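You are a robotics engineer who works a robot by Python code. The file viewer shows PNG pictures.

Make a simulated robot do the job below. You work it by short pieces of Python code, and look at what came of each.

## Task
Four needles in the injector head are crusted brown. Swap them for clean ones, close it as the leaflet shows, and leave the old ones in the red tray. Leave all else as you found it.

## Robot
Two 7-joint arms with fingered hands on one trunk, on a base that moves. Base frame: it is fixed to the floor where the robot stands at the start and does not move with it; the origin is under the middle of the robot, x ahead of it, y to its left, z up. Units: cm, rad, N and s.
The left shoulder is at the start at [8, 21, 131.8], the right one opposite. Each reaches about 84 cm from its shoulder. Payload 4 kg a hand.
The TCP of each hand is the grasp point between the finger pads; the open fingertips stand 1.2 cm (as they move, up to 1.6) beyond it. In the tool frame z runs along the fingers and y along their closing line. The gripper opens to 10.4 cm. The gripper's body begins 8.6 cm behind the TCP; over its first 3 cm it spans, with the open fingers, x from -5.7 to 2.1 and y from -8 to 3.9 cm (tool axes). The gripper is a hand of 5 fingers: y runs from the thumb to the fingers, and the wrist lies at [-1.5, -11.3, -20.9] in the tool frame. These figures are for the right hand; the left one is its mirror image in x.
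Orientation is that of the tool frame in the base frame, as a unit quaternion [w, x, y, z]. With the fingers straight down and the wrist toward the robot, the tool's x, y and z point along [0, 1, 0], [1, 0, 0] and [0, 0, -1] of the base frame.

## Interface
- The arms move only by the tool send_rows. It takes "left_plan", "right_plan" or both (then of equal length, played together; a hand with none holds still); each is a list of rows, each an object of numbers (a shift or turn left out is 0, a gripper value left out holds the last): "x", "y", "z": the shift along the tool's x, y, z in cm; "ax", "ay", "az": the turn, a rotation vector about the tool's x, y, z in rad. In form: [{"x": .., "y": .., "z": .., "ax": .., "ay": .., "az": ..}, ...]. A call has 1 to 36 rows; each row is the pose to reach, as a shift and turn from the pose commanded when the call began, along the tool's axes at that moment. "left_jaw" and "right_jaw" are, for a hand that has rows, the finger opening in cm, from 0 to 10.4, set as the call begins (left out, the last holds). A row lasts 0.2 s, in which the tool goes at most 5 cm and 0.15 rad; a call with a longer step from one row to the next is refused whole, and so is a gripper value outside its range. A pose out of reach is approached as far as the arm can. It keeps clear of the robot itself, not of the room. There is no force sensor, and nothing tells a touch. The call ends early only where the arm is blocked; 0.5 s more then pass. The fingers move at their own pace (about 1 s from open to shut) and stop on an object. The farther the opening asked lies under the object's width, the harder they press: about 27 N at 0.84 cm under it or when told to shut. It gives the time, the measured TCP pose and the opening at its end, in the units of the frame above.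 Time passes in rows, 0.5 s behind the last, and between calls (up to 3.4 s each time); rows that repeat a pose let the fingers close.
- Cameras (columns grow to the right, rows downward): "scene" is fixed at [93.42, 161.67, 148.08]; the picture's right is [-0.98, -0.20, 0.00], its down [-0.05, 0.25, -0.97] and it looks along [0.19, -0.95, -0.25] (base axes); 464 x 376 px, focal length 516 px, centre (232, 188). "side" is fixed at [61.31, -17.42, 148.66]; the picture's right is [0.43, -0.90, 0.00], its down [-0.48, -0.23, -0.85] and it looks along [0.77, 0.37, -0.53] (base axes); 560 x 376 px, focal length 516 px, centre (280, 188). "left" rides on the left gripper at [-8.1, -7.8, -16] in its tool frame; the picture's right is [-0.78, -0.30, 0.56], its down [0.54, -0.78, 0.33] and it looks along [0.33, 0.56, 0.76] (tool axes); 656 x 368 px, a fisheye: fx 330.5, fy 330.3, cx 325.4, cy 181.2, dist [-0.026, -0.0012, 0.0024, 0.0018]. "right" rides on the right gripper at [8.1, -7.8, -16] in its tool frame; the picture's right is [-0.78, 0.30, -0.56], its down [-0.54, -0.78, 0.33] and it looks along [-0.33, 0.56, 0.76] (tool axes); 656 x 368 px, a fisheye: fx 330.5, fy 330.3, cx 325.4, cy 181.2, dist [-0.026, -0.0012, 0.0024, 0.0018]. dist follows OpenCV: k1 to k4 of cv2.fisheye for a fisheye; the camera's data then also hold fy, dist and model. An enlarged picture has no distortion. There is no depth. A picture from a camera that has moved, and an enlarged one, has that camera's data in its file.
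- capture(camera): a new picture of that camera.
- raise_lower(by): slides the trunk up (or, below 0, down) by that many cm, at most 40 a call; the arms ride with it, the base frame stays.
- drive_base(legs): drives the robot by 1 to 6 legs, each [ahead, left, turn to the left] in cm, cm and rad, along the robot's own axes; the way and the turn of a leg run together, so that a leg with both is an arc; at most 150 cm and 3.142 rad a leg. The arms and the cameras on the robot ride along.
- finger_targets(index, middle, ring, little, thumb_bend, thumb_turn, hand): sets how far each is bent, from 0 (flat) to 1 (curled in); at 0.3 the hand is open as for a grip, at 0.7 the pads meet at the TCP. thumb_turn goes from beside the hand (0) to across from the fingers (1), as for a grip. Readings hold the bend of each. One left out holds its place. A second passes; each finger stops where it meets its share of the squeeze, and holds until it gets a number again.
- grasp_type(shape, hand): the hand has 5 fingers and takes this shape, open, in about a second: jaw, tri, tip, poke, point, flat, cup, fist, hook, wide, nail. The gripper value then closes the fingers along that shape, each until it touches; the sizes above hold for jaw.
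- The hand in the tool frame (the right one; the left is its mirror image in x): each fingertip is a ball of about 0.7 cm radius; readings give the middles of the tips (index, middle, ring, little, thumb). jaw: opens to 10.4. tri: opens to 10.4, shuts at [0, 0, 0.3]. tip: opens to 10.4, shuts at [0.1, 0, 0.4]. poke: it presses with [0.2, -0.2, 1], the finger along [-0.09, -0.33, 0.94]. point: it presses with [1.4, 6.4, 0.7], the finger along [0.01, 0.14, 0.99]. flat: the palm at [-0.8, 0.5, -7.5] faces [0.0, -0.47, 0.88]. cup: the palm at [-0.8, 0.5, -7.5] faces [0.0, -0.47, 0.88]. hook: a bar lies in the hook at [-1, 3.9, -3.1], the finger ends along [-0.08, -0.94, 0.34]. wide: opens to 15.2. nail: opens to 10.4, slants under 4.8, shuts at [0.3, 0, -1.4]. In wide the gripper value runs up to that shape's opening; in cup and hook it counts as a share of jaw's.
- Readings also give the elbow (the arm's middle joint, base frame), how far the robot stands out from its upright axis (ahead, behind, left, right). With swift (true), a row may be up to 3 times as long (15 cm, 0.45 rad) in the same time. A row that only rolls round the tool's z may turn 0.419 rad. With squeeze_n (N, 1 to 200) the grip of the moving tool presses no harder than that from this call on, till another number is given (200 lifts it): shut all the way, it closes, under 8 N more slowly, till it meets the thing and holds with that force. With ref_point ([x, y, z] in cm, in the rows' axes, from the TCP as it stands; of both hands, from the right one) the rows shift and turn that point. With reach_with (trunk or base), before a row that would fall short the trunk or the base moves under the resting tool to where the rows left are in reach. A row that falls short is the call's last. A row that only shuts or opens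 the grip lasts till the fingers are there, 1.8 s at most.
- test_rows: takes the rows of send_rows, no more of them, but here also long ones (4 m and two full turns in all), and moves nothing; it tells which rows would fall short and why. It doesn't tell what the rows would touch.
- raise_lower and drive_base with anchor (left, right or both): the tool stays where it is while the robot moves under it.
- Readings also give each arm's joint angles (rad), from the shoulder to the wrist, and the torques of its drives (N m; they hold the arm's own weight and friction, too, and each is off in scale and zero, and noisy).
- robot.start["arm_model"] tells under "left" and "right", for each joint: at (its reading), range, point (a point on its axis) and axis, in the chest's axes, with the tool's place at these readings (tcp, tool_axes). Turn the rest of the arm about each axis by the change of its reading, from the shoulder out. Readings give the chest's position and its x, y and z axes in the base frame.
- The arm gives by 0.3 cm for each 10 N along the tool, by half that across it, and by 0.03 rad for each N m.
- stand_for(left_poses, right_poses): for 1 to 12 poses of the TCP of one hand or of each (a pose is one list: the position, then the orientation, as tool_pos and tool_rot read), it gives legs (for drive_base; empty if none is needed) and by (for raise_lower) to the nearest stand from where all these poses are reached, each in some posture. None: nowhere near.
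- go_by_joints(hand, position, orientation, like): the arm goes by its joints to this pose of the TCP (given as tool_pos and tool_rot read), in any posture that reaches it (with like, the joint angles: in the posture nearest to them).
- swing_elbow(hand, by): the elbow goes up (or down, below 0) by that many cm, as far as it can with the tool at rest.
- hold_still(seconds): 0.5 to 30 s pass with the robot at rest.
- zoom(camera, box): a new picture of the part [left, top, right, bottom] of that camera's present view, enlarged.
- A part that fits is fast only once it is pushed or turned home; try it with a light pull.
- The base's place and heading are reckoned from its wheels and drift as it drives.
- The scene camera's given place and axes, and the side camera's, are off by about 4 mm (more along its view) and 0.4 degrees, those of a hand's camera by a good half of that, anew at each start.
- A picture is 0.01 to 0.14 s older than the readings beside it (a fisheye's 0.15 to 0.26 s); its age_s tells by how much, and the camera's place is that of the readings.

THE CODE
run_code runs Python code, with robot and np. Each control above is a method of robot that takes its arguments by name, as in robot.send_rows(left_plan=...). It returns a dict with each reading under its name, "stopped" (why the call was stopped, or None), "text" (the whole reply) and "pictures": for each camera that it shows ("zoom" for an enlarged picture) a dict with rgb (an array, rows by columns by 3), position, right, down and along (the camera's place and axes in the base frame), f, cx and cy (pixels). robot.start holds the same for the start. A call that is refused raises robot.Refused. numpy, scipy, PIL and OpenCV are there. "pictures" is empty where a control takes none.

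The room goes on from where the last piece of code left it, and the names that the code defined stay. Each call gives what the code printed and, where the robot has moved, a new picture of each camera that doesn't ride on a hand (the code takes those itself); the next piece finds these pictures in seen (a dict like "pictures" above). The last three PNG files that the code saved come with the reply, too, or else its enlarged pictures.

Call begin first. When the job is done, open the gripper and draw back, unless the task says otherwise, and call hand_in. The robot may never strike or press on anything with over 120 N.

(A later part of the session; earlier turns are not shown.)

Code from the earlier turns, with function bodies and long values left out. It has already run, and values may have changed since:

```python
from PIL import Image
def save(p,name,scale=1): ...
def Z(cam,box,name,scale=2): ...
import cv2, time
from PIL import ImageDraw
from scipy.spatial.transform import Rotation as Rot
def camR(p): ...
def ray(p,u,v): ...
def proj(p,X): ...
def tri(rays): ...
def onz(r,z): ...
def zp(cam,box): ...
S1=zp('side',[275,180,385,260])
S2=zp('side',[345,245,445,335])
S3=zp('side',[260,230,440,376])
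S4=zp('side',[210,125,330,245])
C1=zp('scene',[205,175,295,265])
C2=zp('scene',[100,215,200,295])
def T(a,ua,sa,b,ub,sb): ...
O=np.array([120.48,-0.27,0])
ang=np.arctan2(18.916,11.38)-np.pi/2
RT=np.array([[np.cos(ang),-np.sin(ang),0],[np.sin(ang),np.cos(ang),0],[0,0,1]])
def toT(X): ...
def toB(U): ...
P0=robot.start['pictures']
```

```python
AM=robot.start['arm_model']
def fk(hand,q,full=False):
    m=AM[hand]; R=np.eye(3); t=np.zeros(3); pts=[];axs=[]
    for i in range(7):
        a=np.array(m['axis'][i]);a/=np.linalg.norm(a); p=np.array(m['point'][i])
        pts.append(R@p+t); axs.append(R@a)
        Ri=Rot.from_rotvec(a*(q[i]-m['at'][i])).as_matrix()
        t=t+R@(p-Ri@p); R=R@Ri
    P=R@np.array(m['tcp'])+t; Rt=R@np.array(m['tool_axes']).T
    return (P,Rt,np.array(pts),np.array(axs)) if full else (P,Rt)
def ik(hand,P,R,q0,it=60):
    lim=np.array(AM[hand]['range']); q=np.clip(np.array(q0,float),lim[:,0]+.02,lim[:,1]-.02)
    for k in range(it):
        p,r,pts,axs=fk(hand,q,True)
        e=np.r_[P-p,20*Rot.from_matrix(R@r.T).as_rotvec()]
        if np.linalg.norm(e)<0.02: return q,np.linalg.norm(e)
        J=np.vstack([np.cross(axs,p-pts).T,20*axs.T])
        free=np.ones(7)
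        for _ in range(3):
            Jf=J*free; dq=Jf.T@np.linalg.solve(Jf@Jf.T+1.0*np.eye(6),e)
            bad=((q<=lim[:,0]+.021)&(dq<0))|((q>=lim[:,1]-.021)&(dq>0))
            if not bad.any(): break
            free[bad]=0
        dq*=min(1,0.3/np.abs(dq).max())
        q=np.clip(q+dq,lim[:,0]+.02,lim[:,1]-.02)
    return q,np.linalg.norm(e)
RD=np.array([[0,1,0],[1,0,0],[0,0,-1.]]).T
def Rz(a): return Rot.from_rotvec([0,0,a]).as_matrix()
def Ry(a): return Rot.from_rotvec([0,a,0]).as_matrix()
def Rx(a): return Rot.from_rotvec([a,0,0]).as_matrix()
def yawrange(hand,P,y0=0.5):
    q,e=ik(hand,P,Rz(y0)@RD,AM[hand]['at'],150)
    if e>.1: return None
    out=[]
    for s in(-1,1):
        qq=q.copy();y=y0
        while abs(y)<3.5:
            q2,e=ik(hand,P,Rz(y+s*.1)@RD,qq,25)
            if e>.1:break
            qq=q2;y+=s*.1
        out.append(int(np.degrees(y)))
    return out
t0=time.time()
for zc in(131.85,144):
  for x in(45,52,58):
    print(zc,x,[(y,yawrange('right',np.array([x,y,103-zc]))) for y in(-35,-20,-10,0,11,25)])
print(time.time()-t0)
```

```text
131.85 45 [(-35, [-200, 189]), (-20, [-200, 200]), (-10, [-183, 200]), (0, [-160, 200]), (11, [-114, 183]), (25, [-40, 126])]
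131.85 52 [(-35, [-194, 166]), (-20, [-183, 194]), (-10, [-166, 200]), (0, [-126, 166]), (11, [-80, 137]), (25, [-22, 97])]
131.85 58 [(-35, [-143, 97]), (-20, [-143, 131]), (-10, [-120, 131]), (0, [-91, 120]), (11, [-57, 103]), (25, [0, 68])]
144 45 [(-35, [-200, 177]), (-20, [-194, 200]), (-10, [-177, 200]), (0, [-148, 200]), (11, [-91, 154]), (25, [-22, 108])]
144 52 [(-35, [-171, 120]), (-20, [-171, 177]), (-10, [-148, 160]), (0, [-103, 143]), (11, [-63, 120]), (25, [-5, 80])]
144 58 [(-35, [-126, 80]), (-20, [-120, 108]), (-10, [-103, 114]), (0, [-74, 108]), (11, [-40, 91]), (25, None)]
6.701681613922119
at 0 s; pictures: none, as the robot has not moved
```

```python
r=robot.raise_lower(by=9)
x,y,h=r['robot x, y, heading']
r=robot.drive_base(legs=[[0,0,ang-h],[25,61.9,0]])
print(r['text'])
x,y,h=r['robot x, y, heading']; print(toT([x,y,0]),h-ang)
a=robot.capture(camera='left')['pictures']['left']; b=robot.capture(camera='right')['pictures']['right']
save(np.vstack([a['rgb'],b['rgb']]),'c.png',1.4)
```

```text
time_s: 7.0
left_tool_pos: [111.28, 34.45, 126.68]
left_tool_rot: [0.0, 0.875, 0.484, 0.0]
left_opening: 10.38
left_shape: jaw
left_bend: [0.3, 0.3, 0.3, 0.3, 0.3, 0.97]
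left_fingertips: [[-0.71, 5.76, 0.31], [1.04, 5.9, 0.4], [2.76, 5.98, 0.04], [4.35, 5.66, -1.95], [0.03, -5.88, 0.18]]
left_joint angles: [0.414, 0.885, -0.293, 1.843, 0.351, -2.016, 0.117]
left_joint torques: [0.53, 10.69, 1.55, 3.32, -0.12, 0.96, -0.02]
left_elbow: [94.17, 51.42, 120.18]
right_tool_pos: [82.47, 0.17, 120.77]
right_tool_rot: [-0.001, 0.875, 0.484, 0.0]
right_opening: 10.37
right_shape: jaw
right_bend: [0.3, 0.3, 0.3, 0.3, 0.3, 0.97]
right_fingertips: [[0.61, 5.79, 0.31], [-1.08, 5.93, 0.43], [-2.8, 5.93, 0.02], [-4.34, 5.75, -1.94], [0.0, -5.89, 0.25]]
right_joint angles: [0.229, 0.564, -0.272, 2.122, 0.126, -2.016, 0.143]
right_joint torques: [-1.27, 9.12, 0.45, 2.85, -0.05, 0.98, 0.0]
right_elbow: [59.86, 7.99, 114.51]
trunk travel left (down, up): [-78.3, 5.7]
robot x, y, heading: [54.19, 40.47, -0.563]
stands out: [59.1, 27.0, 36.1, 30.0]
chest position: [54.45, 40.38, 140.83]
chest axes: [[0.8475, -0.5308, -0.0022], [0.5308, 0.8475, 0.0013], [0.0012, -0.0023, 1.0]]
[-77.805   0.736   0.   ] -0.021399642602712987
at 7 s; pictures: scene, side, c.png
```

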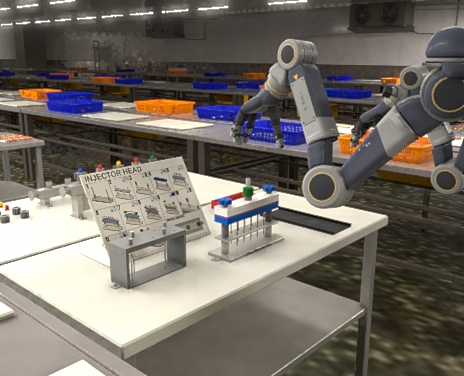

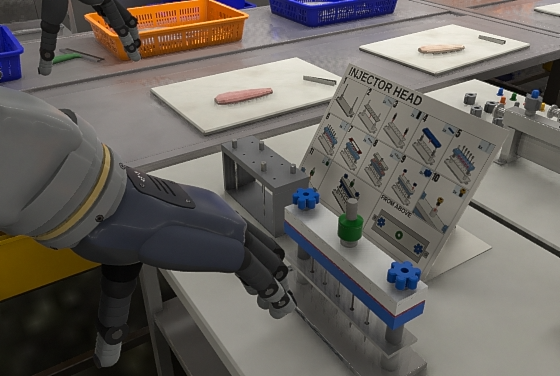

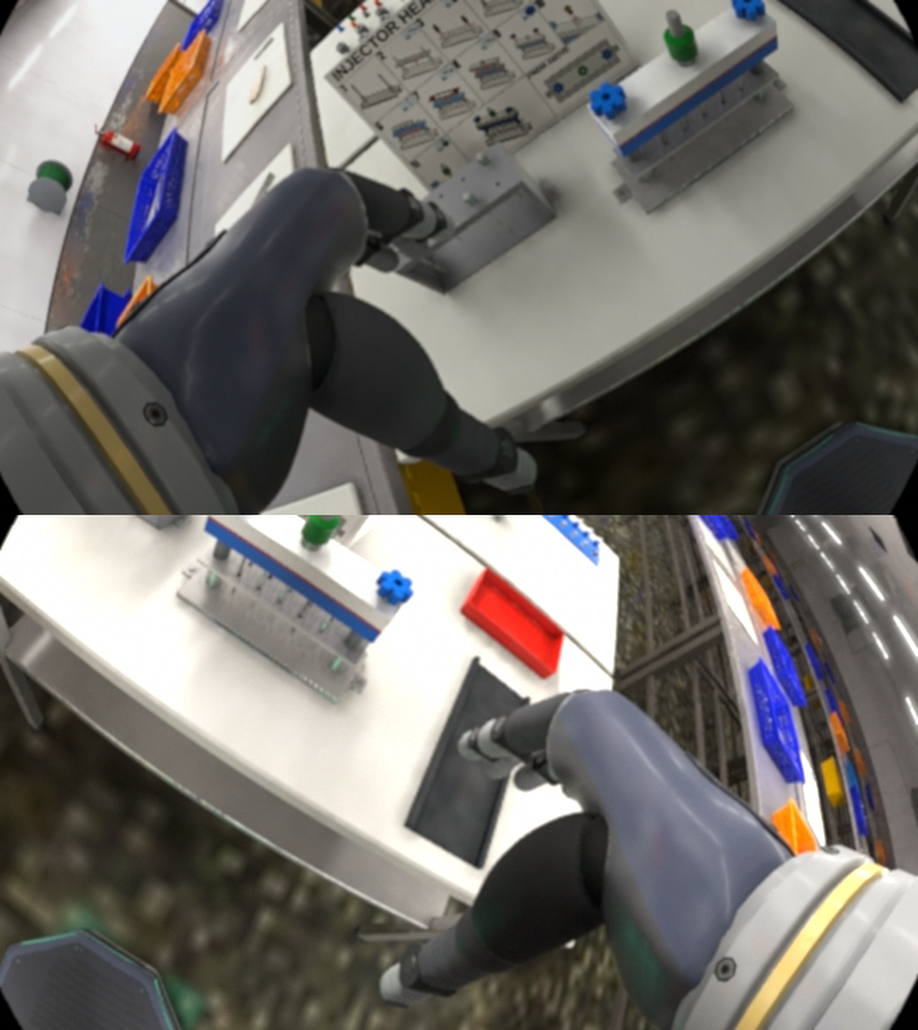

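```python
print([ (z,onz(ray(P0['right'],170/1.4,(1000-515)/1.4),z),onz(ray(P0['right'],75/1.4,(932-515)/1.4),z)) for z in (15,25,35)])
r=robot.drive_base(legs=[[0,0,ang-h],[25.5,-0.7,0]])
print(r['text'])
x,y,h=r['robot x, y, heading']; print(toT([x,y,0]),h-ang)
a=robot.capture(camera='left')['pictures']['left']; b=robot.capture(camera='right')['pictures']['right']
save(np.vstack([a['rgb'],b['rgb']]),'c.png',1.4)
```

```text
[(15, array([ 22.118, -15.796,  15.   ]), array([23.812, 10.976, 15.   ])), (25, array([ 23.487, -15.386,  25.   ]), array([25.031,  9.012, 25.   ])), (35, array([ 24.856, -14.975,  35.   ]), array([26.249,  7.047, 35.   ]))]
time_s: 9.7
left_tool_pos: [132.74, 22.83, 126.67]
left_tool_rot: [0.0, 0.868, 0.496, 0.0]
left_opening: 10.38
left_shape: jaw
left_bend: [0.3, 0.3, 0.3, 0.3, 0.3, 0.97]
left_fingertips: [[-0.71, 5.76, 0.31], [1.04, 5.9, 0.4], [2.76, 5.98, 0.04], [4.35, 5.66, -1.95], [0.03, -5.88, 0.18]]
left_joint angles: [0.414, 0.883, -0.293, 1.847, 0.351, -2.018, 0.117]
left_joint torques: [-0.37, 11.29, 1.43, 3.09, -0.17, 0.9, -0.04]
left_elbow: [115.05, 38.99, 120.27]
right_tool_pos: [104.84, -12.36, 120.95]
right_tool_rot: [0.0, 0.868, 0.496, 0.0]
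right_opening: 10.37
right_shape: jaw
right_bend: [0.3, 0.3, 0.3, 0.3, 0.3, 0.97]
right_fingertips: [[0.61, 5.79, 0.31], [-1.08, 5.93, 0.43], [-2.8, 5.93, 0.02], [-4.34, 5.75, -1.94], [0.0, -5.89, 0.25]]
right_joint angles: [0.229, 0.564, -0.272, 2.126, 0.126, -2.018, 0.143]
right_joint torques: [-0.74, 9.38, 0.94, 2.75, -0.04, 0.93, -0.01]
right_elbow: [82.08, -5.5, 114.5]
trunk travel left (down, up): [-78.3, 5.7]
robot x, y, heading: [75.81, 27.46, -0.533]
stands out: [58.8, 27.0, 36.3, 29.9]
chest position: [75.87, 27.13, 140.89]
chest axes: [[0.8618, -0.5072, -0.0005], [0.5072, 0.8618, -0.0002], [0.0005, -0.0001, 1.0]]
[-52.572   0.734   0.   ] 0.008600357397286928
at 10 s; pictures: scene, side, c.png
```

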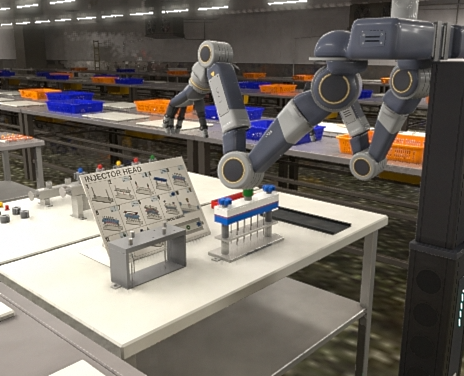

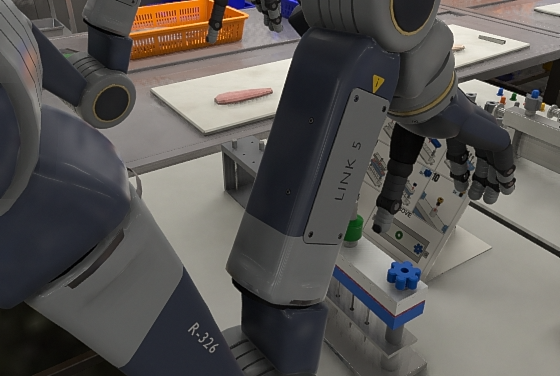

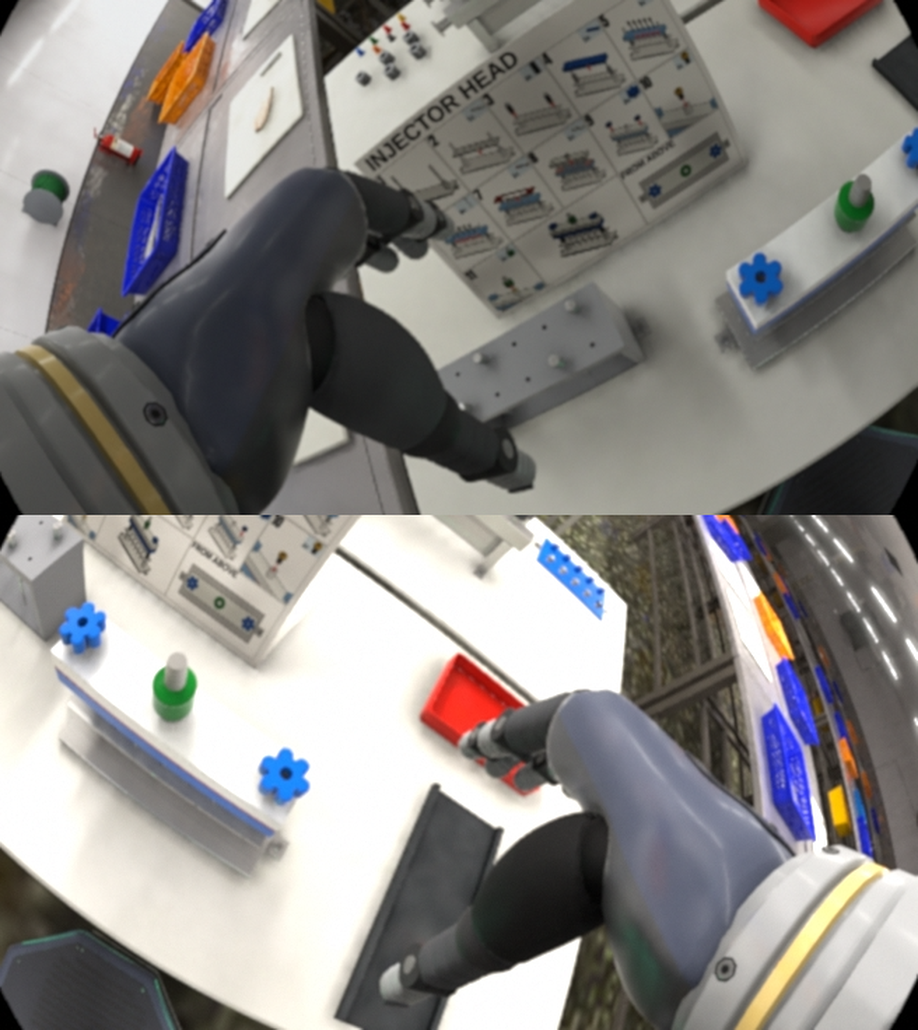

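```python
ST={'r':r}; CMD={}
def q2R(q): return Rot.from_quat([q[1],q[2],q[3],q[0]]).as_matrix()
def R2q(R):
    q=Rot.from_matrix(R).as_quat(); return [float(q[3]),float(q[0]),float(q[1]),float(q[2])]
def meas(hand): r=ST['r']; return np.array(r[hand+'_tool_pos'],float),q2R(r[hand+'_tool_rot'])
def sync(hand=None):
    for h_ in ([hand] if hand else ['left','right']): CMD[h_]=meas(h_)
sync()
def rel(hand,P,R):
    P0_,R0_=CMD[hand]; d=R0_.T@(P-P0_); w=Rot.from_matrix(R0_.T@R).as_rotvec()
    return dict(x=float(d[0]),y=float(d[1]),z=float(d[2]),ax=float(w[0]),ay=float(w[1]),az=float(w[2]))
def send(hand,poses,jaw=None,sq=None,**kw):
    for i in range(0,len(poses),36):
        ch=poses[i:i+36]
        a={hand+'_plan':[rel(hand,P,R) for P,R in ch]}
        if jaw is not None and i==0: a[hand+'_jaw']=float(jaw)
        if sq is not None and i==0: a['squeeze_n']=sq
        r=robot.send_rows(**a,**kw); ST['r']=r
        CMD[hand]=(ch[-1][0].copy(),ch[-1][1].copy())
        if r['stopped']:
            print('STOPPED',r['stopped']); sync(hand); raise RuntimeError(r['text'])
    return r
def interp(A,B,v=3.,w=.12,nmin=1,ease=True):
    d=B[0]-A[0]; rv=Rot.from_matrix(B[1]@A[1].T).as_rotvec()
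    k=1.5 if ease else 1
    n=max(nmin,int(np.ceil(k*max(np.linalg.norm(d)/v,np.linalg.norm(rv)/w))))
    out=[]
    for i in range(1,n+1):
        s=i/n
        if ease: s=s*s*(3-2*s)
        out.append((A[0]+s*d,Rot.from_rotvec(s*rv).as_matrix()@A[1]))
    return out
# table frame (T) <-> robot's reckoned frame (B); refined below
FR={'R':RT.copy(),'t':O.copy()}
def T2B(U,R=None):
    P=FR['R']@np.array(U,float)+FR['t']
    return P if R is None else (P,FR['R']@R)
def B2T(P,R=None):
    U=FR['R'].T@(np.array(P,float)-FR['t'])
    return U if R is None else (U,FR['R'].T@R)
def D(yaw=0,pitch=0,roll=0): return Rz(np.radians(yaw))@Ry(-np.radians(pitch))@Rx(np.radians(roll))@RD
def cmdT(hand): return B2T(*CMD[hand])
def measT(hand): return B2T(*meas(hand))
def go(hand,U=None,R=None,v=3.,w=.12,jaw=None,sq=None,hold=0,**kw):
    U0,R0=cmdT(hand)
    B=T2B(U0 if U is None else U,R0 if R is None else R)
    return send(hand,interp(CMD[hand],B,v,w)+[B]*hold,jaw,sq,**kw)
def dgo(hand,d,**kw): return go(hand,cmdT(hand)[0]+np.array(d,float),**kw)
def grip(hand,jaw,sq=None,n=1): return send(hand,[CMD[hand]]*n,jaw,sq)
def test(hand,U,R):
    B=T2B(U,R); return robot.test_rows(**{hand+'_plan':[rel(hand,*B)]})['text']
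def show(hand):
    r=ST['r']; U,R=measT(hand); Uc,Rc=cmdT(hand)
    print(hand,'t',r['time_s'],'T',U,'err',U-Uc,'rot err',Rot.from_matrix(R@Rc.T).as_rotvec(),'open',r[hand+'_opening'],'\n   elbow',B2T(r[hand+'_elbow']),'q',r[hand+'_joint angles'],'chest z',r['chest position'][2])
def cap(cam):
    p=robot.capture(camera=cam)['pictures'][cam]
    if cam in('left','right'): p['tool']=meas(cam)
    p['cam']=cam; return p
def zoomc(cam,box):
    p=robot.zoom(camera=cam,box=[float(b) for b in box])['pictures']['zoom']
    if cam in('left','right'): p['tool']=meas(cam)
    p['cam']=cam; return p
L0=cap('left'); R0p=cap('right')
zl=zoomc('left',[500,110,640,240]); save(zl,'a.png',1.5); print({k:v for k,v in zl.items() if k!='rgb'},zl['rgb'].shape)
zr=zoomc('right',[30,50,230,230]); save(zr,'b.png',1.5); print({k:v for k,v in zr.items() if k!='rgb'},zr['rgb'].shape)
d=ImageDraw.Draw(im:=Image.fromarray(np.vstack([L0['rgb'],R0p['rgb']])).resize((1312,1472)))
for k,p in enumerate([L0,R0p]):
    for X in ([126.172,9.188,103.963],[114.792,-9.728,103.929],[120.474,-0.274,108.716],[145.383,31.579,96.715],[139.157,21.277,96.706]):
        u,v=proj(p,X)*2; v+=k*736; d.ellipse([u-3,v-3,u+3,v+3],outline='red')
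im.save('c.png')
```

```text
{'position': array([121.76,  19.96, 142.65]), 'right': array([-0.648, -0.52 , -0.556]), 'down': array([-0.398,  0.854, -0.335]), 'along': array([ 0.649,  0.004, -0.761]), 'f': 708.3, 'cx': -417.3, 'cy': 350.0, 'age_s': 0.202, 'tool': (array([132.74,  22.83, 126.67]), array([[ 0.508,  0.862,  0.   ],
       [ 0.862, -0.508,  0.   ],
       [ 0.   ,  0.   , -1.   ]])), 'cam': 'left'} (656, 656, 3)
{'position': array([102.05,  -1.41, 136.77]), 'right': array([-0.138, -0.819,  0.556]), 'down': array([-0.941, -0.067, -0.332]), 'along': array([ 0.309, -0.569, -0.762]), 'f': 582.0, 'cx': 830.0, 'cy': 449.4, 'age_s': 0.195, 'tool': (array([104.84, -12.36, 120.95]), array([[ 0.508,  0.862,  0.   ],
       [ 0.862, -0.508,  0.   ],
       [ 0.   ,  0.   , -1.   ]])), 'cam': 'right'} (656, 656, 3)
at 10 s; pictures: a.png, b.png, c.png
```

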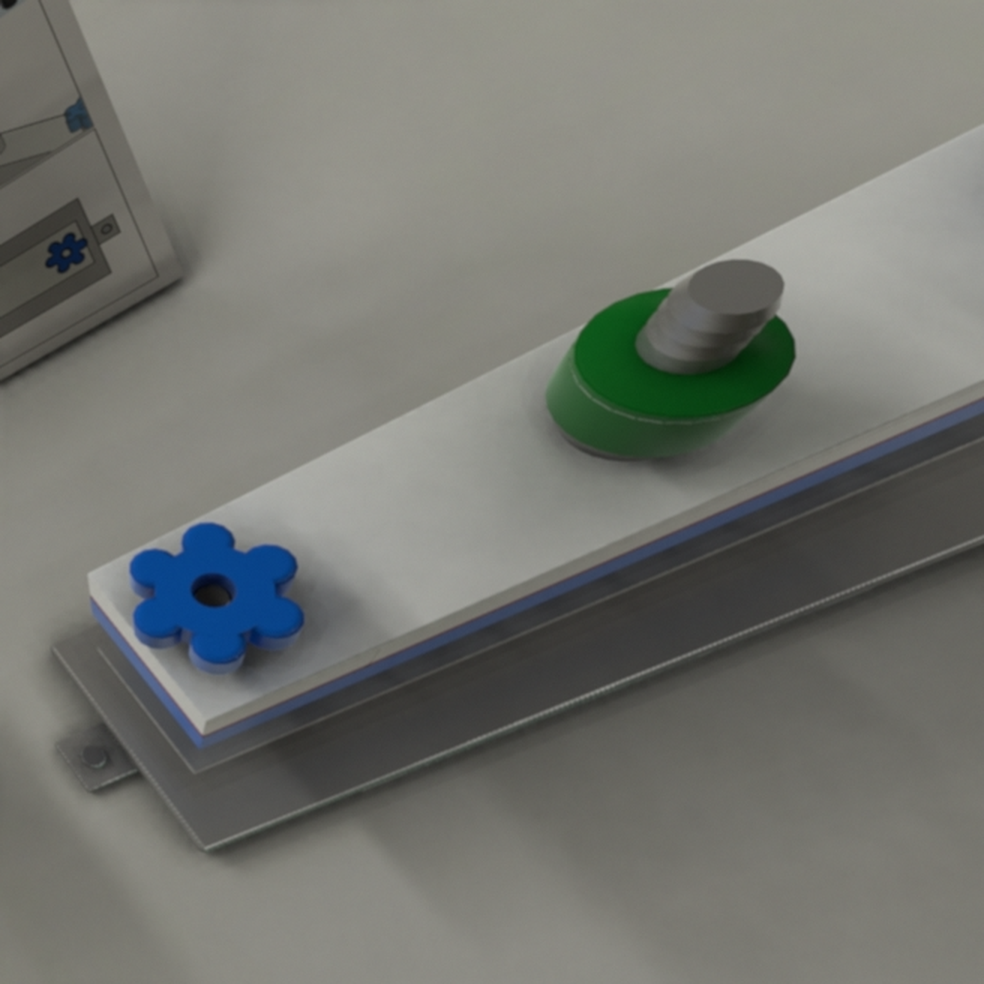

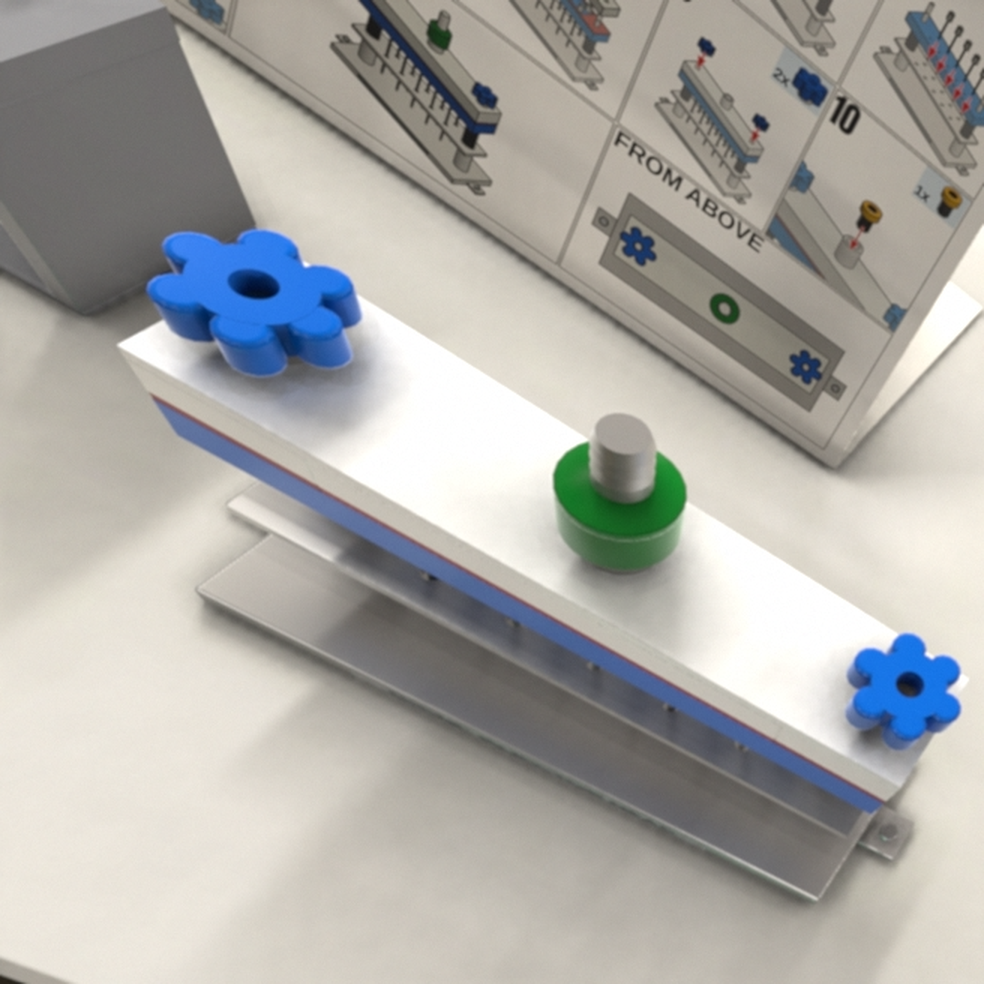

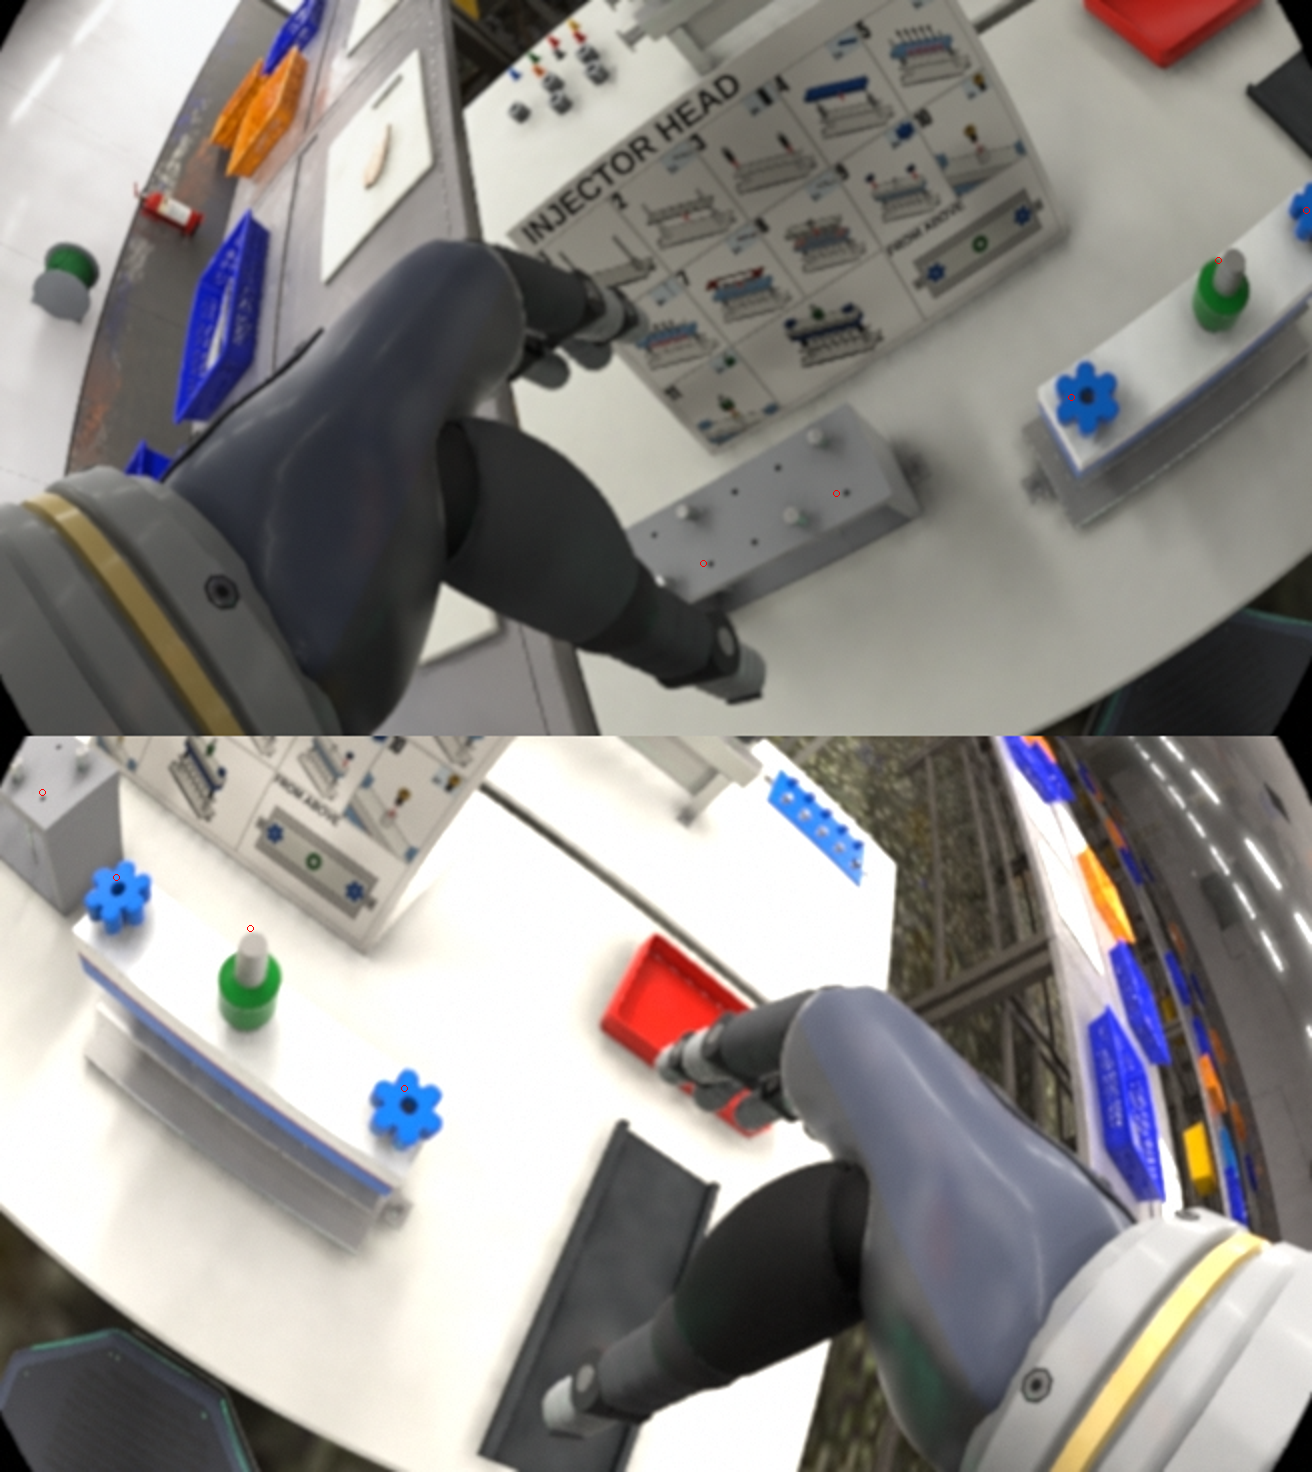

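```python
# camera corrections: fixed cams live in T via toT (nominal); hand cams via FR and a mount correction
MC={'left':np.zeros(6),'right':np.zeros(6)}
def camT(p,FRx=None,mc=None):
    FRx=FRx or FR
    Rc=camR(p).T; u_,s_,vt=np.linalg.svd(Rc); Rc=u_@vt; o=np.array(p['position'],float)
    q=dict(p)
    if p['cam'] in('left','right'):
        m=MC[p['cam']] if mc is None else mc
        o=o+Rc@m[:3]; Rc=Rc@Rot.from_rotvec(m[3:]).as_matrix()
        o=FRx['R'].T@(o-FRx['t']); Rc=FRx['R'].T@Rc
    else:
        m=MC.get(p['cam'],np.zeros(6)) if mc is None else mc
        o=o+Rc@m[:3]; Rc=Rc@Rot.from_rotvec(m[3:]).as_matrix()
        o=RT.T@(o-O); Rc=RT.T@Rc
    q.update(position=o,right=Rc[:,0],down=Rc[:,1],along=Rc[:,2]); return q
def projN(p,X):
    q=(np.asarray(X,float)-p['position'])@camR(p).T
    if p.get('model')=='fisheye':
        r=np.hypot(q[...,0],q[...,1])+1e-9; th=np.arctan2(r,q[...,2]); k=p['dist']
        td=th*(1+k[0]*th**2+k[1]*th**4+k[2]*th**6+k[3]*th**8)
        return np.stack([p['cx']+p['f']*td*q[...,0]/r,p['cy']+p['fy']*td*q[...,1]/r],-1)
    return np.stack([p['cx']+p['f']*q[...,0]/q[...,2],p['cy']+p.get('fy',p['f'])*q[...,1]/q[...,2]],-1)
def warp(p,X):
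    m=projN(camT(p),X).astype(np.float32)-0.5
    return cv2.remap(p['rgb'],m[...,0],m[...,1],cv2.INTER_CUBIC)
def planegrid(U,a,b,ha,hb,s):
    xs=(np.arange(int(2*ha*s))+.5)/s-ha; ys=(np.arange(int(2*hb*s))+.5)/s-hb
    return np.array(U,float)+xs[None,:,None]*np.array(a,float)+ys[:,None,None]*np.array(b,float)
def zoomat(cam,U,half,full=None):
    full=full or cap(cam); c=camT(full); U=np.array(U,float)
    uv=projN(c,U); d=np.linalg.norm(U-c['position']); hp=max(half*full['f']/d,8)
    H,W=full['rgb'].shape[:2]
    if not(0<uv[0]<W and 0<uv[1]<H): return None
    box=[max(0,uv[0]-hp),max(0,uv[1]-hp),min(W,uv[0]+hp),min(H,uv[1]+hp)]
    return zoomc(cam,box)
def top(p,U,h=3,s=80,hb=None):
    X=planegrid(U,[0,-1,0],[-1,0,0],h,hb or h,s); return warp(p,X),X
def blob(p,U,search=0.8,rad=0.22,s=100,ch=None):
    im,X=top(p,U,search+rad*2.5,s); g=(im[...,ch] if ch is not None else im.mean(2)).astype(np.float32)
    g1=cv2.GaussianBlur(g,(0,0),rad*s*.6); g2=cv2.GaussianBlur(g,(0,0),rad*s*1.6)
    dd=(g1-g2); dist=np.linalg.norm(X-U,axis=2); dd[dist>search]=0
    j=np.unravel_index(dd.argmin(),dd.shape); c=X[j]
    for _ in range(3):
        dist=np.linalg.norm(X-c,axis=2); bg=np.median(g[(dist>rad*1.35)&(dist<rad*1.7)]); fg=np.percentile(g[dist<rad*.9],60)
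        w=np.clip(((bg-g)/(bg-fg+1e-6)-.3)/.4,0,1)*(dist<rad*1.4)
        if w.sum()<1: return None,0,im
        c=(X*w[...,None]).sum((0,1))/w.sum()
    rr=np.sqrt(w.sum()/np.pi)/s
    im=im.copy(); k=((-(c[1]-U[1])+search+rad*2.5)*s,(-(c[0]-U[0])+search+rad*2.5)*s)
    cv2.circle(im,(int(k[0]*16),int(k[1]*16)),int(rr*s*16),(255,255,0),1,cv2.LINE_AA,4)
    return c,(rr,(bg-fg)/bg),im
def mosaic(ims,name,cols=6,size=None):
    if size: ims=[cv2.resize(i,(size,size*i.shape[0]//i.shape[1]),interpolation=cv2.INTER_AREA) for i in ims]
    h=max(i.shape[0] for i in ims); w=max(i.shape[1] for i in ims); rows=(len(ims)+cols-1)//cols
    M=np.zeros((rows*(h+3),min(cols,len(ims))*(w+3),3),np.uint8)
    for k,i in enumerate(ims): M[(k//cols)*(h+3):(k//cols)*(h+3)+i.shape[0],(k%cols)*(w+3):(k%cols)*(w+3)+i.shape[1]]=i
    Image.fromarray(M).save(name)
for p,c in[(S1,'side'),(S2,'side'),(S3,'side'),(S4,'side'),(C1,'scene'),(C2,'scene')]: p['cam']=c
PT={k:toT(v) for k,v in dict(KL=[126.172,9.188,103.963],KR=[114.792,-9.728,103.929],F2=[145.383,31.579,96.715],F3=[143.309,28.156,96.708],F5=[139.157,21.277,96.706],B1=[151.278,32.747,96.705],B3=[147.124,25.878,96.696],B4=[145.017,22.441,96.699]).items()}
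OBS=[]
def observe(cam,names,search=0.8,ims=None):
    full=cap(cam); out=[]
    for n in names:
        p=zoomat(cam,PT[n],2.5,full)
        if p is None: continue
        c,q,im=blob(p,PT[n],search,*((0.5,60,2) if n[0]=='K' else (0.22,100,None)))
        if c is None: continue
        print(cam,n,c-PT[n],np.round(q,2)); 
        p2={k:v for k,v in p.items() if k!='rgb'}
        out.append((n,p2,projN(camT(p),c),q))
        if ims is not None: ims.append(im)
    return out
ims=[]
o1=observe('left',['KL','KR','F2','F3','F5','B1','B3','B4'],1.5,ims); o2=observe('right',['KL','KR','F5','B4','B3'],1.6,ims)
mosaic(ims,'a.png',5,240)
```

```text
left KL [-0.503 -0.79  -0.   ] [0.51 0.62]
left F2 [-0.36  -0.634  0.   ] [0.25 0.84]
left F3 [-0.366 -0.671  0.   ] [0.26 0.79]
left F5 [-0.395 -0.722  0.   ] [0.26 0.69]
left B1 [-0.325 -0.633 -0.   ] [0.25 0.87]
left B3 [-0.345 -0.695 -0.   ] [0.25 0.85]
left B4 [-0.334 -0.711 -0.   ] [0.26 0.81]
right KL [-0.514 -0.668 -0.   ] [0.53 0.45]
right KR [-0.711 -0.703 -0.   ] [0.52 0.63]
right F5 [-0.395 -0.542  0.   ] [0.26 0.73]
right B4 [-0.337 -0.543 -0.   ] [0.26 0.72]
at 10 s; pictures: a.png
```

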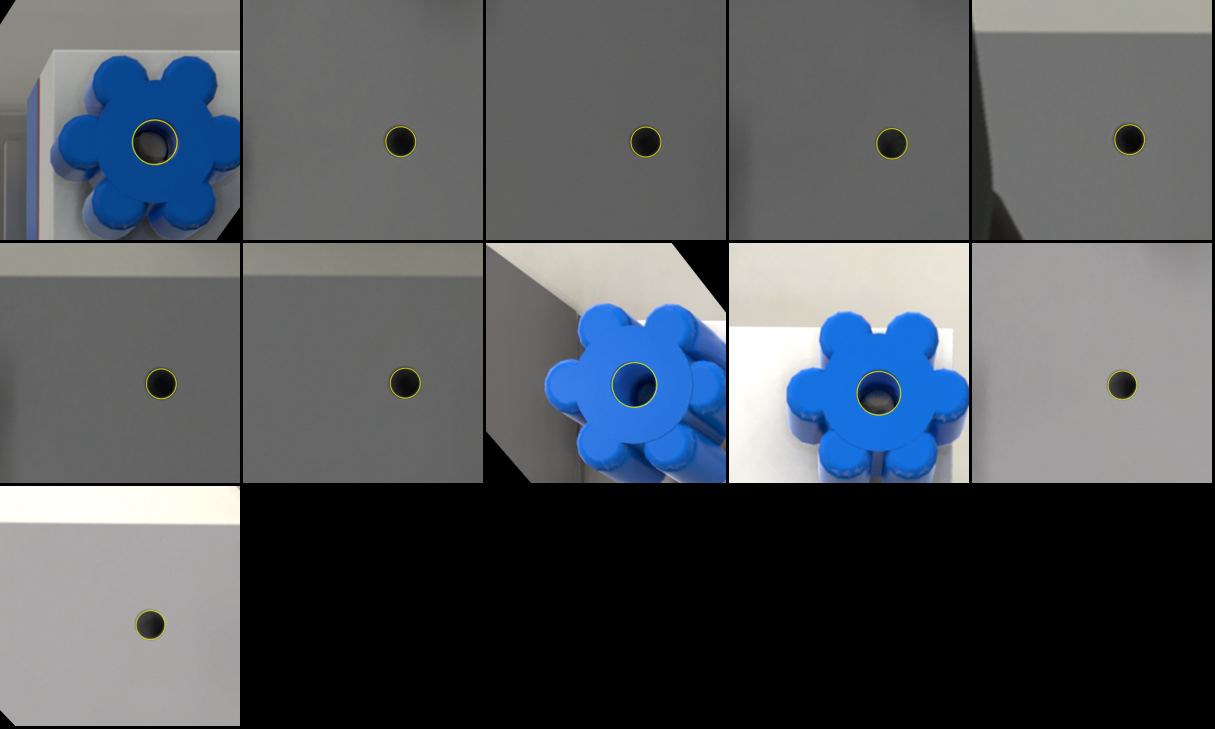

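```python
OBS=o1+o2
FR['t']=O+RT@np.array([-0.45,-0.68,0])
ALL=['KL','KR','F2','F3','F5','B1','B3','B4']
ims=[]
for U,R in [((-6,-12,117),D(0)),((-4,-8,117),D(45)),((-3,-10,117),D(85)),((-8,-14,114),D(30,25)),((-6,-16,114),D(-35))]:
    go('right',U,R,hold=1); show('right')
    OBS+=observe('right',ALL,0.7,ims)
go('right',(-8,-46,112),D(0)); show('right')
mosaic(ims,'a.png',8,150)
```

```text
right t 11.7 T [ -5.673 -12.13  116.92 ] err [ 0.327 -0.13  -0.08 ] rot err [-0.001  0.003  0.002] open 10.37 
   elbow [-32.307 -21.63  112.95 ] q [0.101, 0.461, -0.374, 2.061, -0.014, -1.874, 0.288] chest z 140.7
right KL [ 0.186 -0.166  0.   ] [0.53 0.47]
right KR [ 0.02  -0.161 -0.   ] [0.51 0.61]
right F3 [ 0.302 -0.143  0.   ] [0.24 0.74]
right F5 [ 0.254 -0.139 -0.   ] [0.26 0.74]
right B4 [ 0.29  -0.172 -0.   ] [0.26 0.73]
right t 14.2 T [ -3.807  -8.113 116.88 ] err [ 0.193 -0.113 -0.12 ] rot err [-0.004  0.002  0.002] open 10.37 
   elbow [-29.394 -23.039 114.55 ] q [0.182, 0.579, -0.318, 1.848, 0.557, -1.796, -0.344] chest z 140.7
right KL [ 0.225 -0.117 -0.   ] [0.52 0.45]
right KR [ 0.019  0.004 -0.   ] [0.51 0.62]
right F5 [ 0.322 -0.151  0.   ] [0.25 0.77]
right B4 [ 0.345 -0.21  -0.   ] [0.25 0.76]
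right t 16.6 T [ -2.821 -10.099 116.97 ] err [ 0.179 -0.099 -0.03 ] rot err [-0.002  0.001  0.002] open 10.37 
   elbow [-24.88  -27.419 118.71 ] q [0.354, 0.805, -0.454, 1.496, 1.051, -1.901, -0.942] chest z 140.66
right KL [ 0.403  0.036 -0.   ] [0.53 0.42]
right KR [0.201 0.103 0.   ] [0.52 0.6 ]
right F2 [ 0.547 -0.004  0.   ] [0.25 0.74]
right F3 [ 0.529  0.008 -0.   ] [0.25 0.75]
right F5 [ 0.468  0.03  -0.   ] [0.25 0.75]
right B1 [ 0.54  -0.085  0.   ] [0.25 0.75]
right B3 [ 0.49  -0.058  0.   ] [0.25 0.76]
right B4 [ 0.488 -0.032  0.   ] [0.25 0.75]
right t 19.7 T [ -7.946 -14.034 113.91 ] err [ 0.054 -0.034 -0.09 ] rot err [-0.003  0.003  0.005] open 10.35 
   elbow [-47.458 -18.094 111.05 ] q [0.639, -0.075, -0.363, 2.182, 0.696, -1.288, -0.705] chest z 140.85
right KL [ 0.15  -0.027 -0.   ] [0.53 0.35]
right KR [-0.077  0.021  0.   ] [0.53 0.48]
right F2 [0.407 0.079 0.   ] [0.25 0.76]
right F3 [ 0.379  0.062 -0.   ] [0.25 0.76]
right F5 [0.298 0.042 0.   ] [0.25 0.75]
right B1 [ 0.422  0.017 -0.   ] [0.25 0.77]
right B3 [ 0.354 -0.001 -0.   ] [0.25 0.77]
right B4 [ 0.336 -0.007  0.   ] [0.25 0.77]
right t 23.4 T [ -6.018 -15.978 113.83 ] err [-0.018  0.022 -0.17 ] rot err [ 0.003 -0.    -0.001] open 10.35 
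   elbow [-32.631 -23.341 112.84 ] q [0.211, 0.445, -0.621, 1.981, -0.314, -1.976, 0.85] chest z 140.82
right KR [-0.062 -0.068  0.   ] [0.5 0.6]
right t 27.7 T [ -7.694 -46.209 111.98 ] err [ 0.306 -0.209 -0.02 ] rot err [ 0.     0.    -0.001] open 10.35 
   elbow [-36.763 -32.012 114.24 ] q [1.012, 0.548, -0.208, 1.646, 0.557, -1.667, -0.597] chest z 140.76
at 28 s; pictures: scene, side, a.png
```

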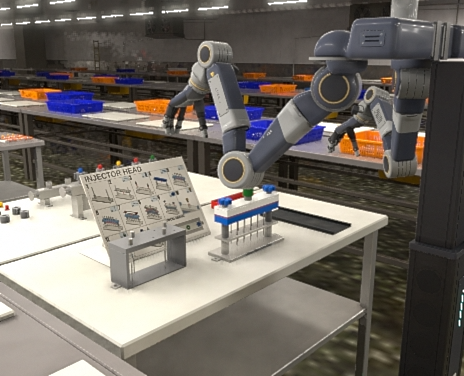

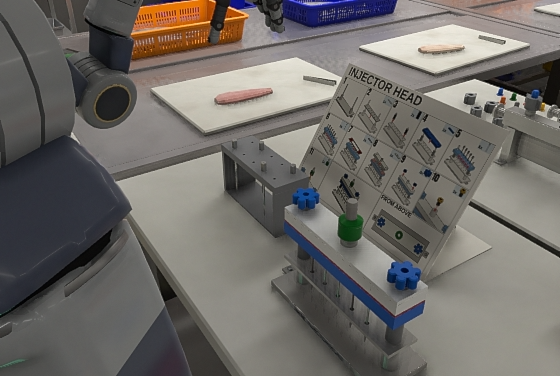

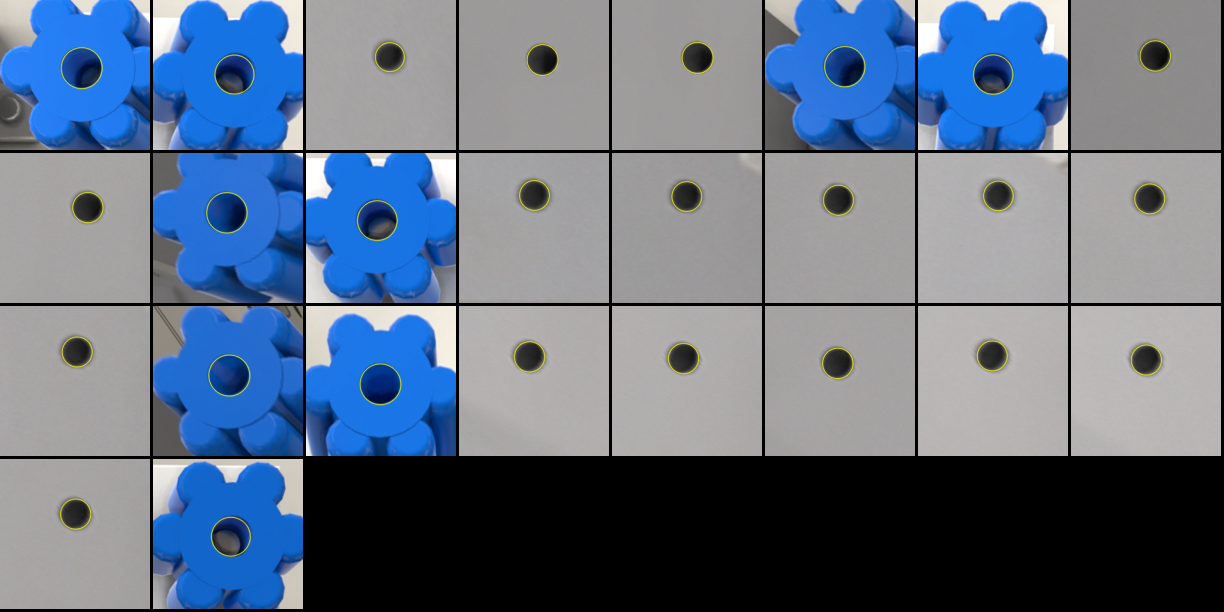

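```python
sync('left')
ims=[]
for U,R in [((2,34,116),D(0)),((2,30,113),D(-45)),((0,24,115),D(-85)),((-6,34,111),D(-25,25)),((2,36,112),D(35)),((-4,16,116),D(-10)),((-4,12,116),D(-60))]:
    go('left',U,R,hold=1); show('left')
    OBS+=observe('left',ALL,0.7,ims)
mosaic(ims,'a.png',9,130)
```

```text
left t 30.1 T [  1.726  33.786 116.26 ] err [-0.274 -0.214  0.26 ] rot err [-0.002  0.004 -0.001] open 10.38 
   elbow [-30.599  31.727 115.75 ] q [0.565, 0.653, -0.278, 1.679, 0.347, -1.667, -0.148] chest z 140.76
left KL [ 0.18  -0.226 -0.   ] [0.49 0.51]
left F2 [0.298 0.104 0.   ] [0.26 0.75]
left F3 [0.287 0.036 0.   ] [0.26 0.7 ]
left F5 [ 0.254 -0.071  0.   ] [0.26 0.63]
left B1 [0.362 0.125 0.   ] [0.26 0.82]
left B3 [ 0.332  0.003 -0.   ] [0.26 0.79]
left B4 [ 0.339 -0.041  0.   ] [0.26 0.75]
left t 32.4 T [  1.925  29.867 113.02 ] err [-0.075 -0.133  0.02 ] rot err [0.003 0.002 0.001] open 10.38 
   elbow [-29.417  33.314 117.   ] q [0.595, 0.723, -0.3, 1.421, 0.782, -1.717, -0.85] chest z 140.76
left KL [-0.198 -0.304 -0.   ] [0.49 0.43]
left F2 [-0.831 -0.111  0.   ] [0.24 0.51]
left F3 [ 0.21  -0.225 -0.   ] [0.26 0.71]
left F5 [ 0.074 -0.292 -0.   ] [0.26 0.69]
left B1 [ 0.364 -0.246 -0.   ] [0.26 0.78]
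left B3 [ 0.243 -0.235  0.   ] [0.27 0.06]
left B4 [ 0.2   -0.342  0.   ] [0.26 0.77]
left t 34.8 T [  0.043  23.974 115.12 ] err [ 0.043 -0.026  0.12 ] rot err [ 0.001 -0.002  0.   ] open 10.38 
   elbow [-25.889  35.926 121.14 ] q [0.579, 0.916, -0.527, 1.236, 1.152, -1.899, -1.237] chest z 140.76
left KL [ 0.092 -0.221  0.   ] [0.49 0.45]
left KR [-0.002 -0.571 -0.   ] [0.48 0.37]
left F5 [ 0.114 -0.161 -0.   ] [0.26 0.66]
left B4 [ 0.171 -0.161 -0.   ] [0.26 0.74]
left t 38.1 T [ -6.07   34.079 111.17 ] err [-0.07   0.079  0.17 ] rot err [-0.004  0.001 -0.002] open 10.38 
   elbow [-42.601  26.188 110.99 ] q [1.051, 0.201, -0.307, 1.81, 1.028, -1.452, -1.0] chest z 140.84
left KL [ 0.491 -0.329  0.   ] [0.52 0.41]
left F2 [ 0.251 -0.342 -0.   ] [0.23 0.01]
left F3 [ 0.468  0.045 -0.   ] [0.26 0.82]
left F5 [ 0.484 -0.065  0.   ] [0.26 0.82]
left B1 [ 0.835  0.118 -0.   ] [0.22 0.01]
left B3 [ 0.56   0.024 -0.   ] [0.26 0.86]
left B4 [ 0.592 -0.021  0.   ] [0.26 0.85]
left t 41.5 T [  1.871  35.892 111.98 ] err [-0.129 -0.108 -0.02 ] rot err [-0.    -0.002  0.004] open 10.38 
   elbow [-32.251  30.943 114.56 ] q [0.574, 0.574, -0.469, 1.662, -0.051, -1.602, 0.492] chest z 140.83
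left F2 [0.336 0.144 0.   ] [0.26 0.75]
left F3 [0.358 0.091 0.   ] [0.26 0.66]
left F5 [0.393 0.013 0.   ] [0.26 0.43]
left B1 [ 0.35   0.192 -0.   ] [0.26 0.8 ]
left B3 [ 0.386  0.095 -0.   ] [0.26 0.74]
left B4 [ 0.426  0.063 -0.   ] [0.26 0.72]
left t 44.7 T [ -4.125  16.005 115.87 ] err [-0.125  0.005 -0.13 ] rot err [-0.001  0.003  0.003] open 10.38 
   elbow [-32.478  28.799 113.97 ] q [0.412, 0.522, -0.614, 1.99, 0.262, -1.751, 0.194] chest z 140.72
left KL [-0.028 -0.06   0.   ] [0.52 0.63]
left KR [-0.065 -0.16   0.   ] [0.49 0.43]
left F2 [ 0.069  0.12  -0.   ] [0.25 0.84]
left F3 [-0.392  0.522  0.   ] [0.24 0.01]
left F5 [ 0.456 -0.166  0.   ] [ 0.21 -0.01]
left B1 [ 0.094  0.112 -0.   ] [0.25 0.83]
left B3 [-0.214  0.417 -0.   ] [0.2 0. ]
left B4 [-0.121  0.773 -0.   ] [0.22 0.  ]
left t 47.2 T [ -4.156  12.1   116.16 ] err [-0.156  0.1    0.16 ] rot err [-0.004  0.002  0.002] open 10.38 
   elbow [-29.166  31.189 116.78 ] q [0.456, 0.684, -0.6, 1.738, 0.89, -1.73, -0.52] chest z 140.7
left KL [ 0.238 -0.027 -0.   ] [0.52 0.61]
left KR [-0.091 -0.321 -0.   ] [0.5  0.42]
at 47 s; pictures: scene, side, a.png
```

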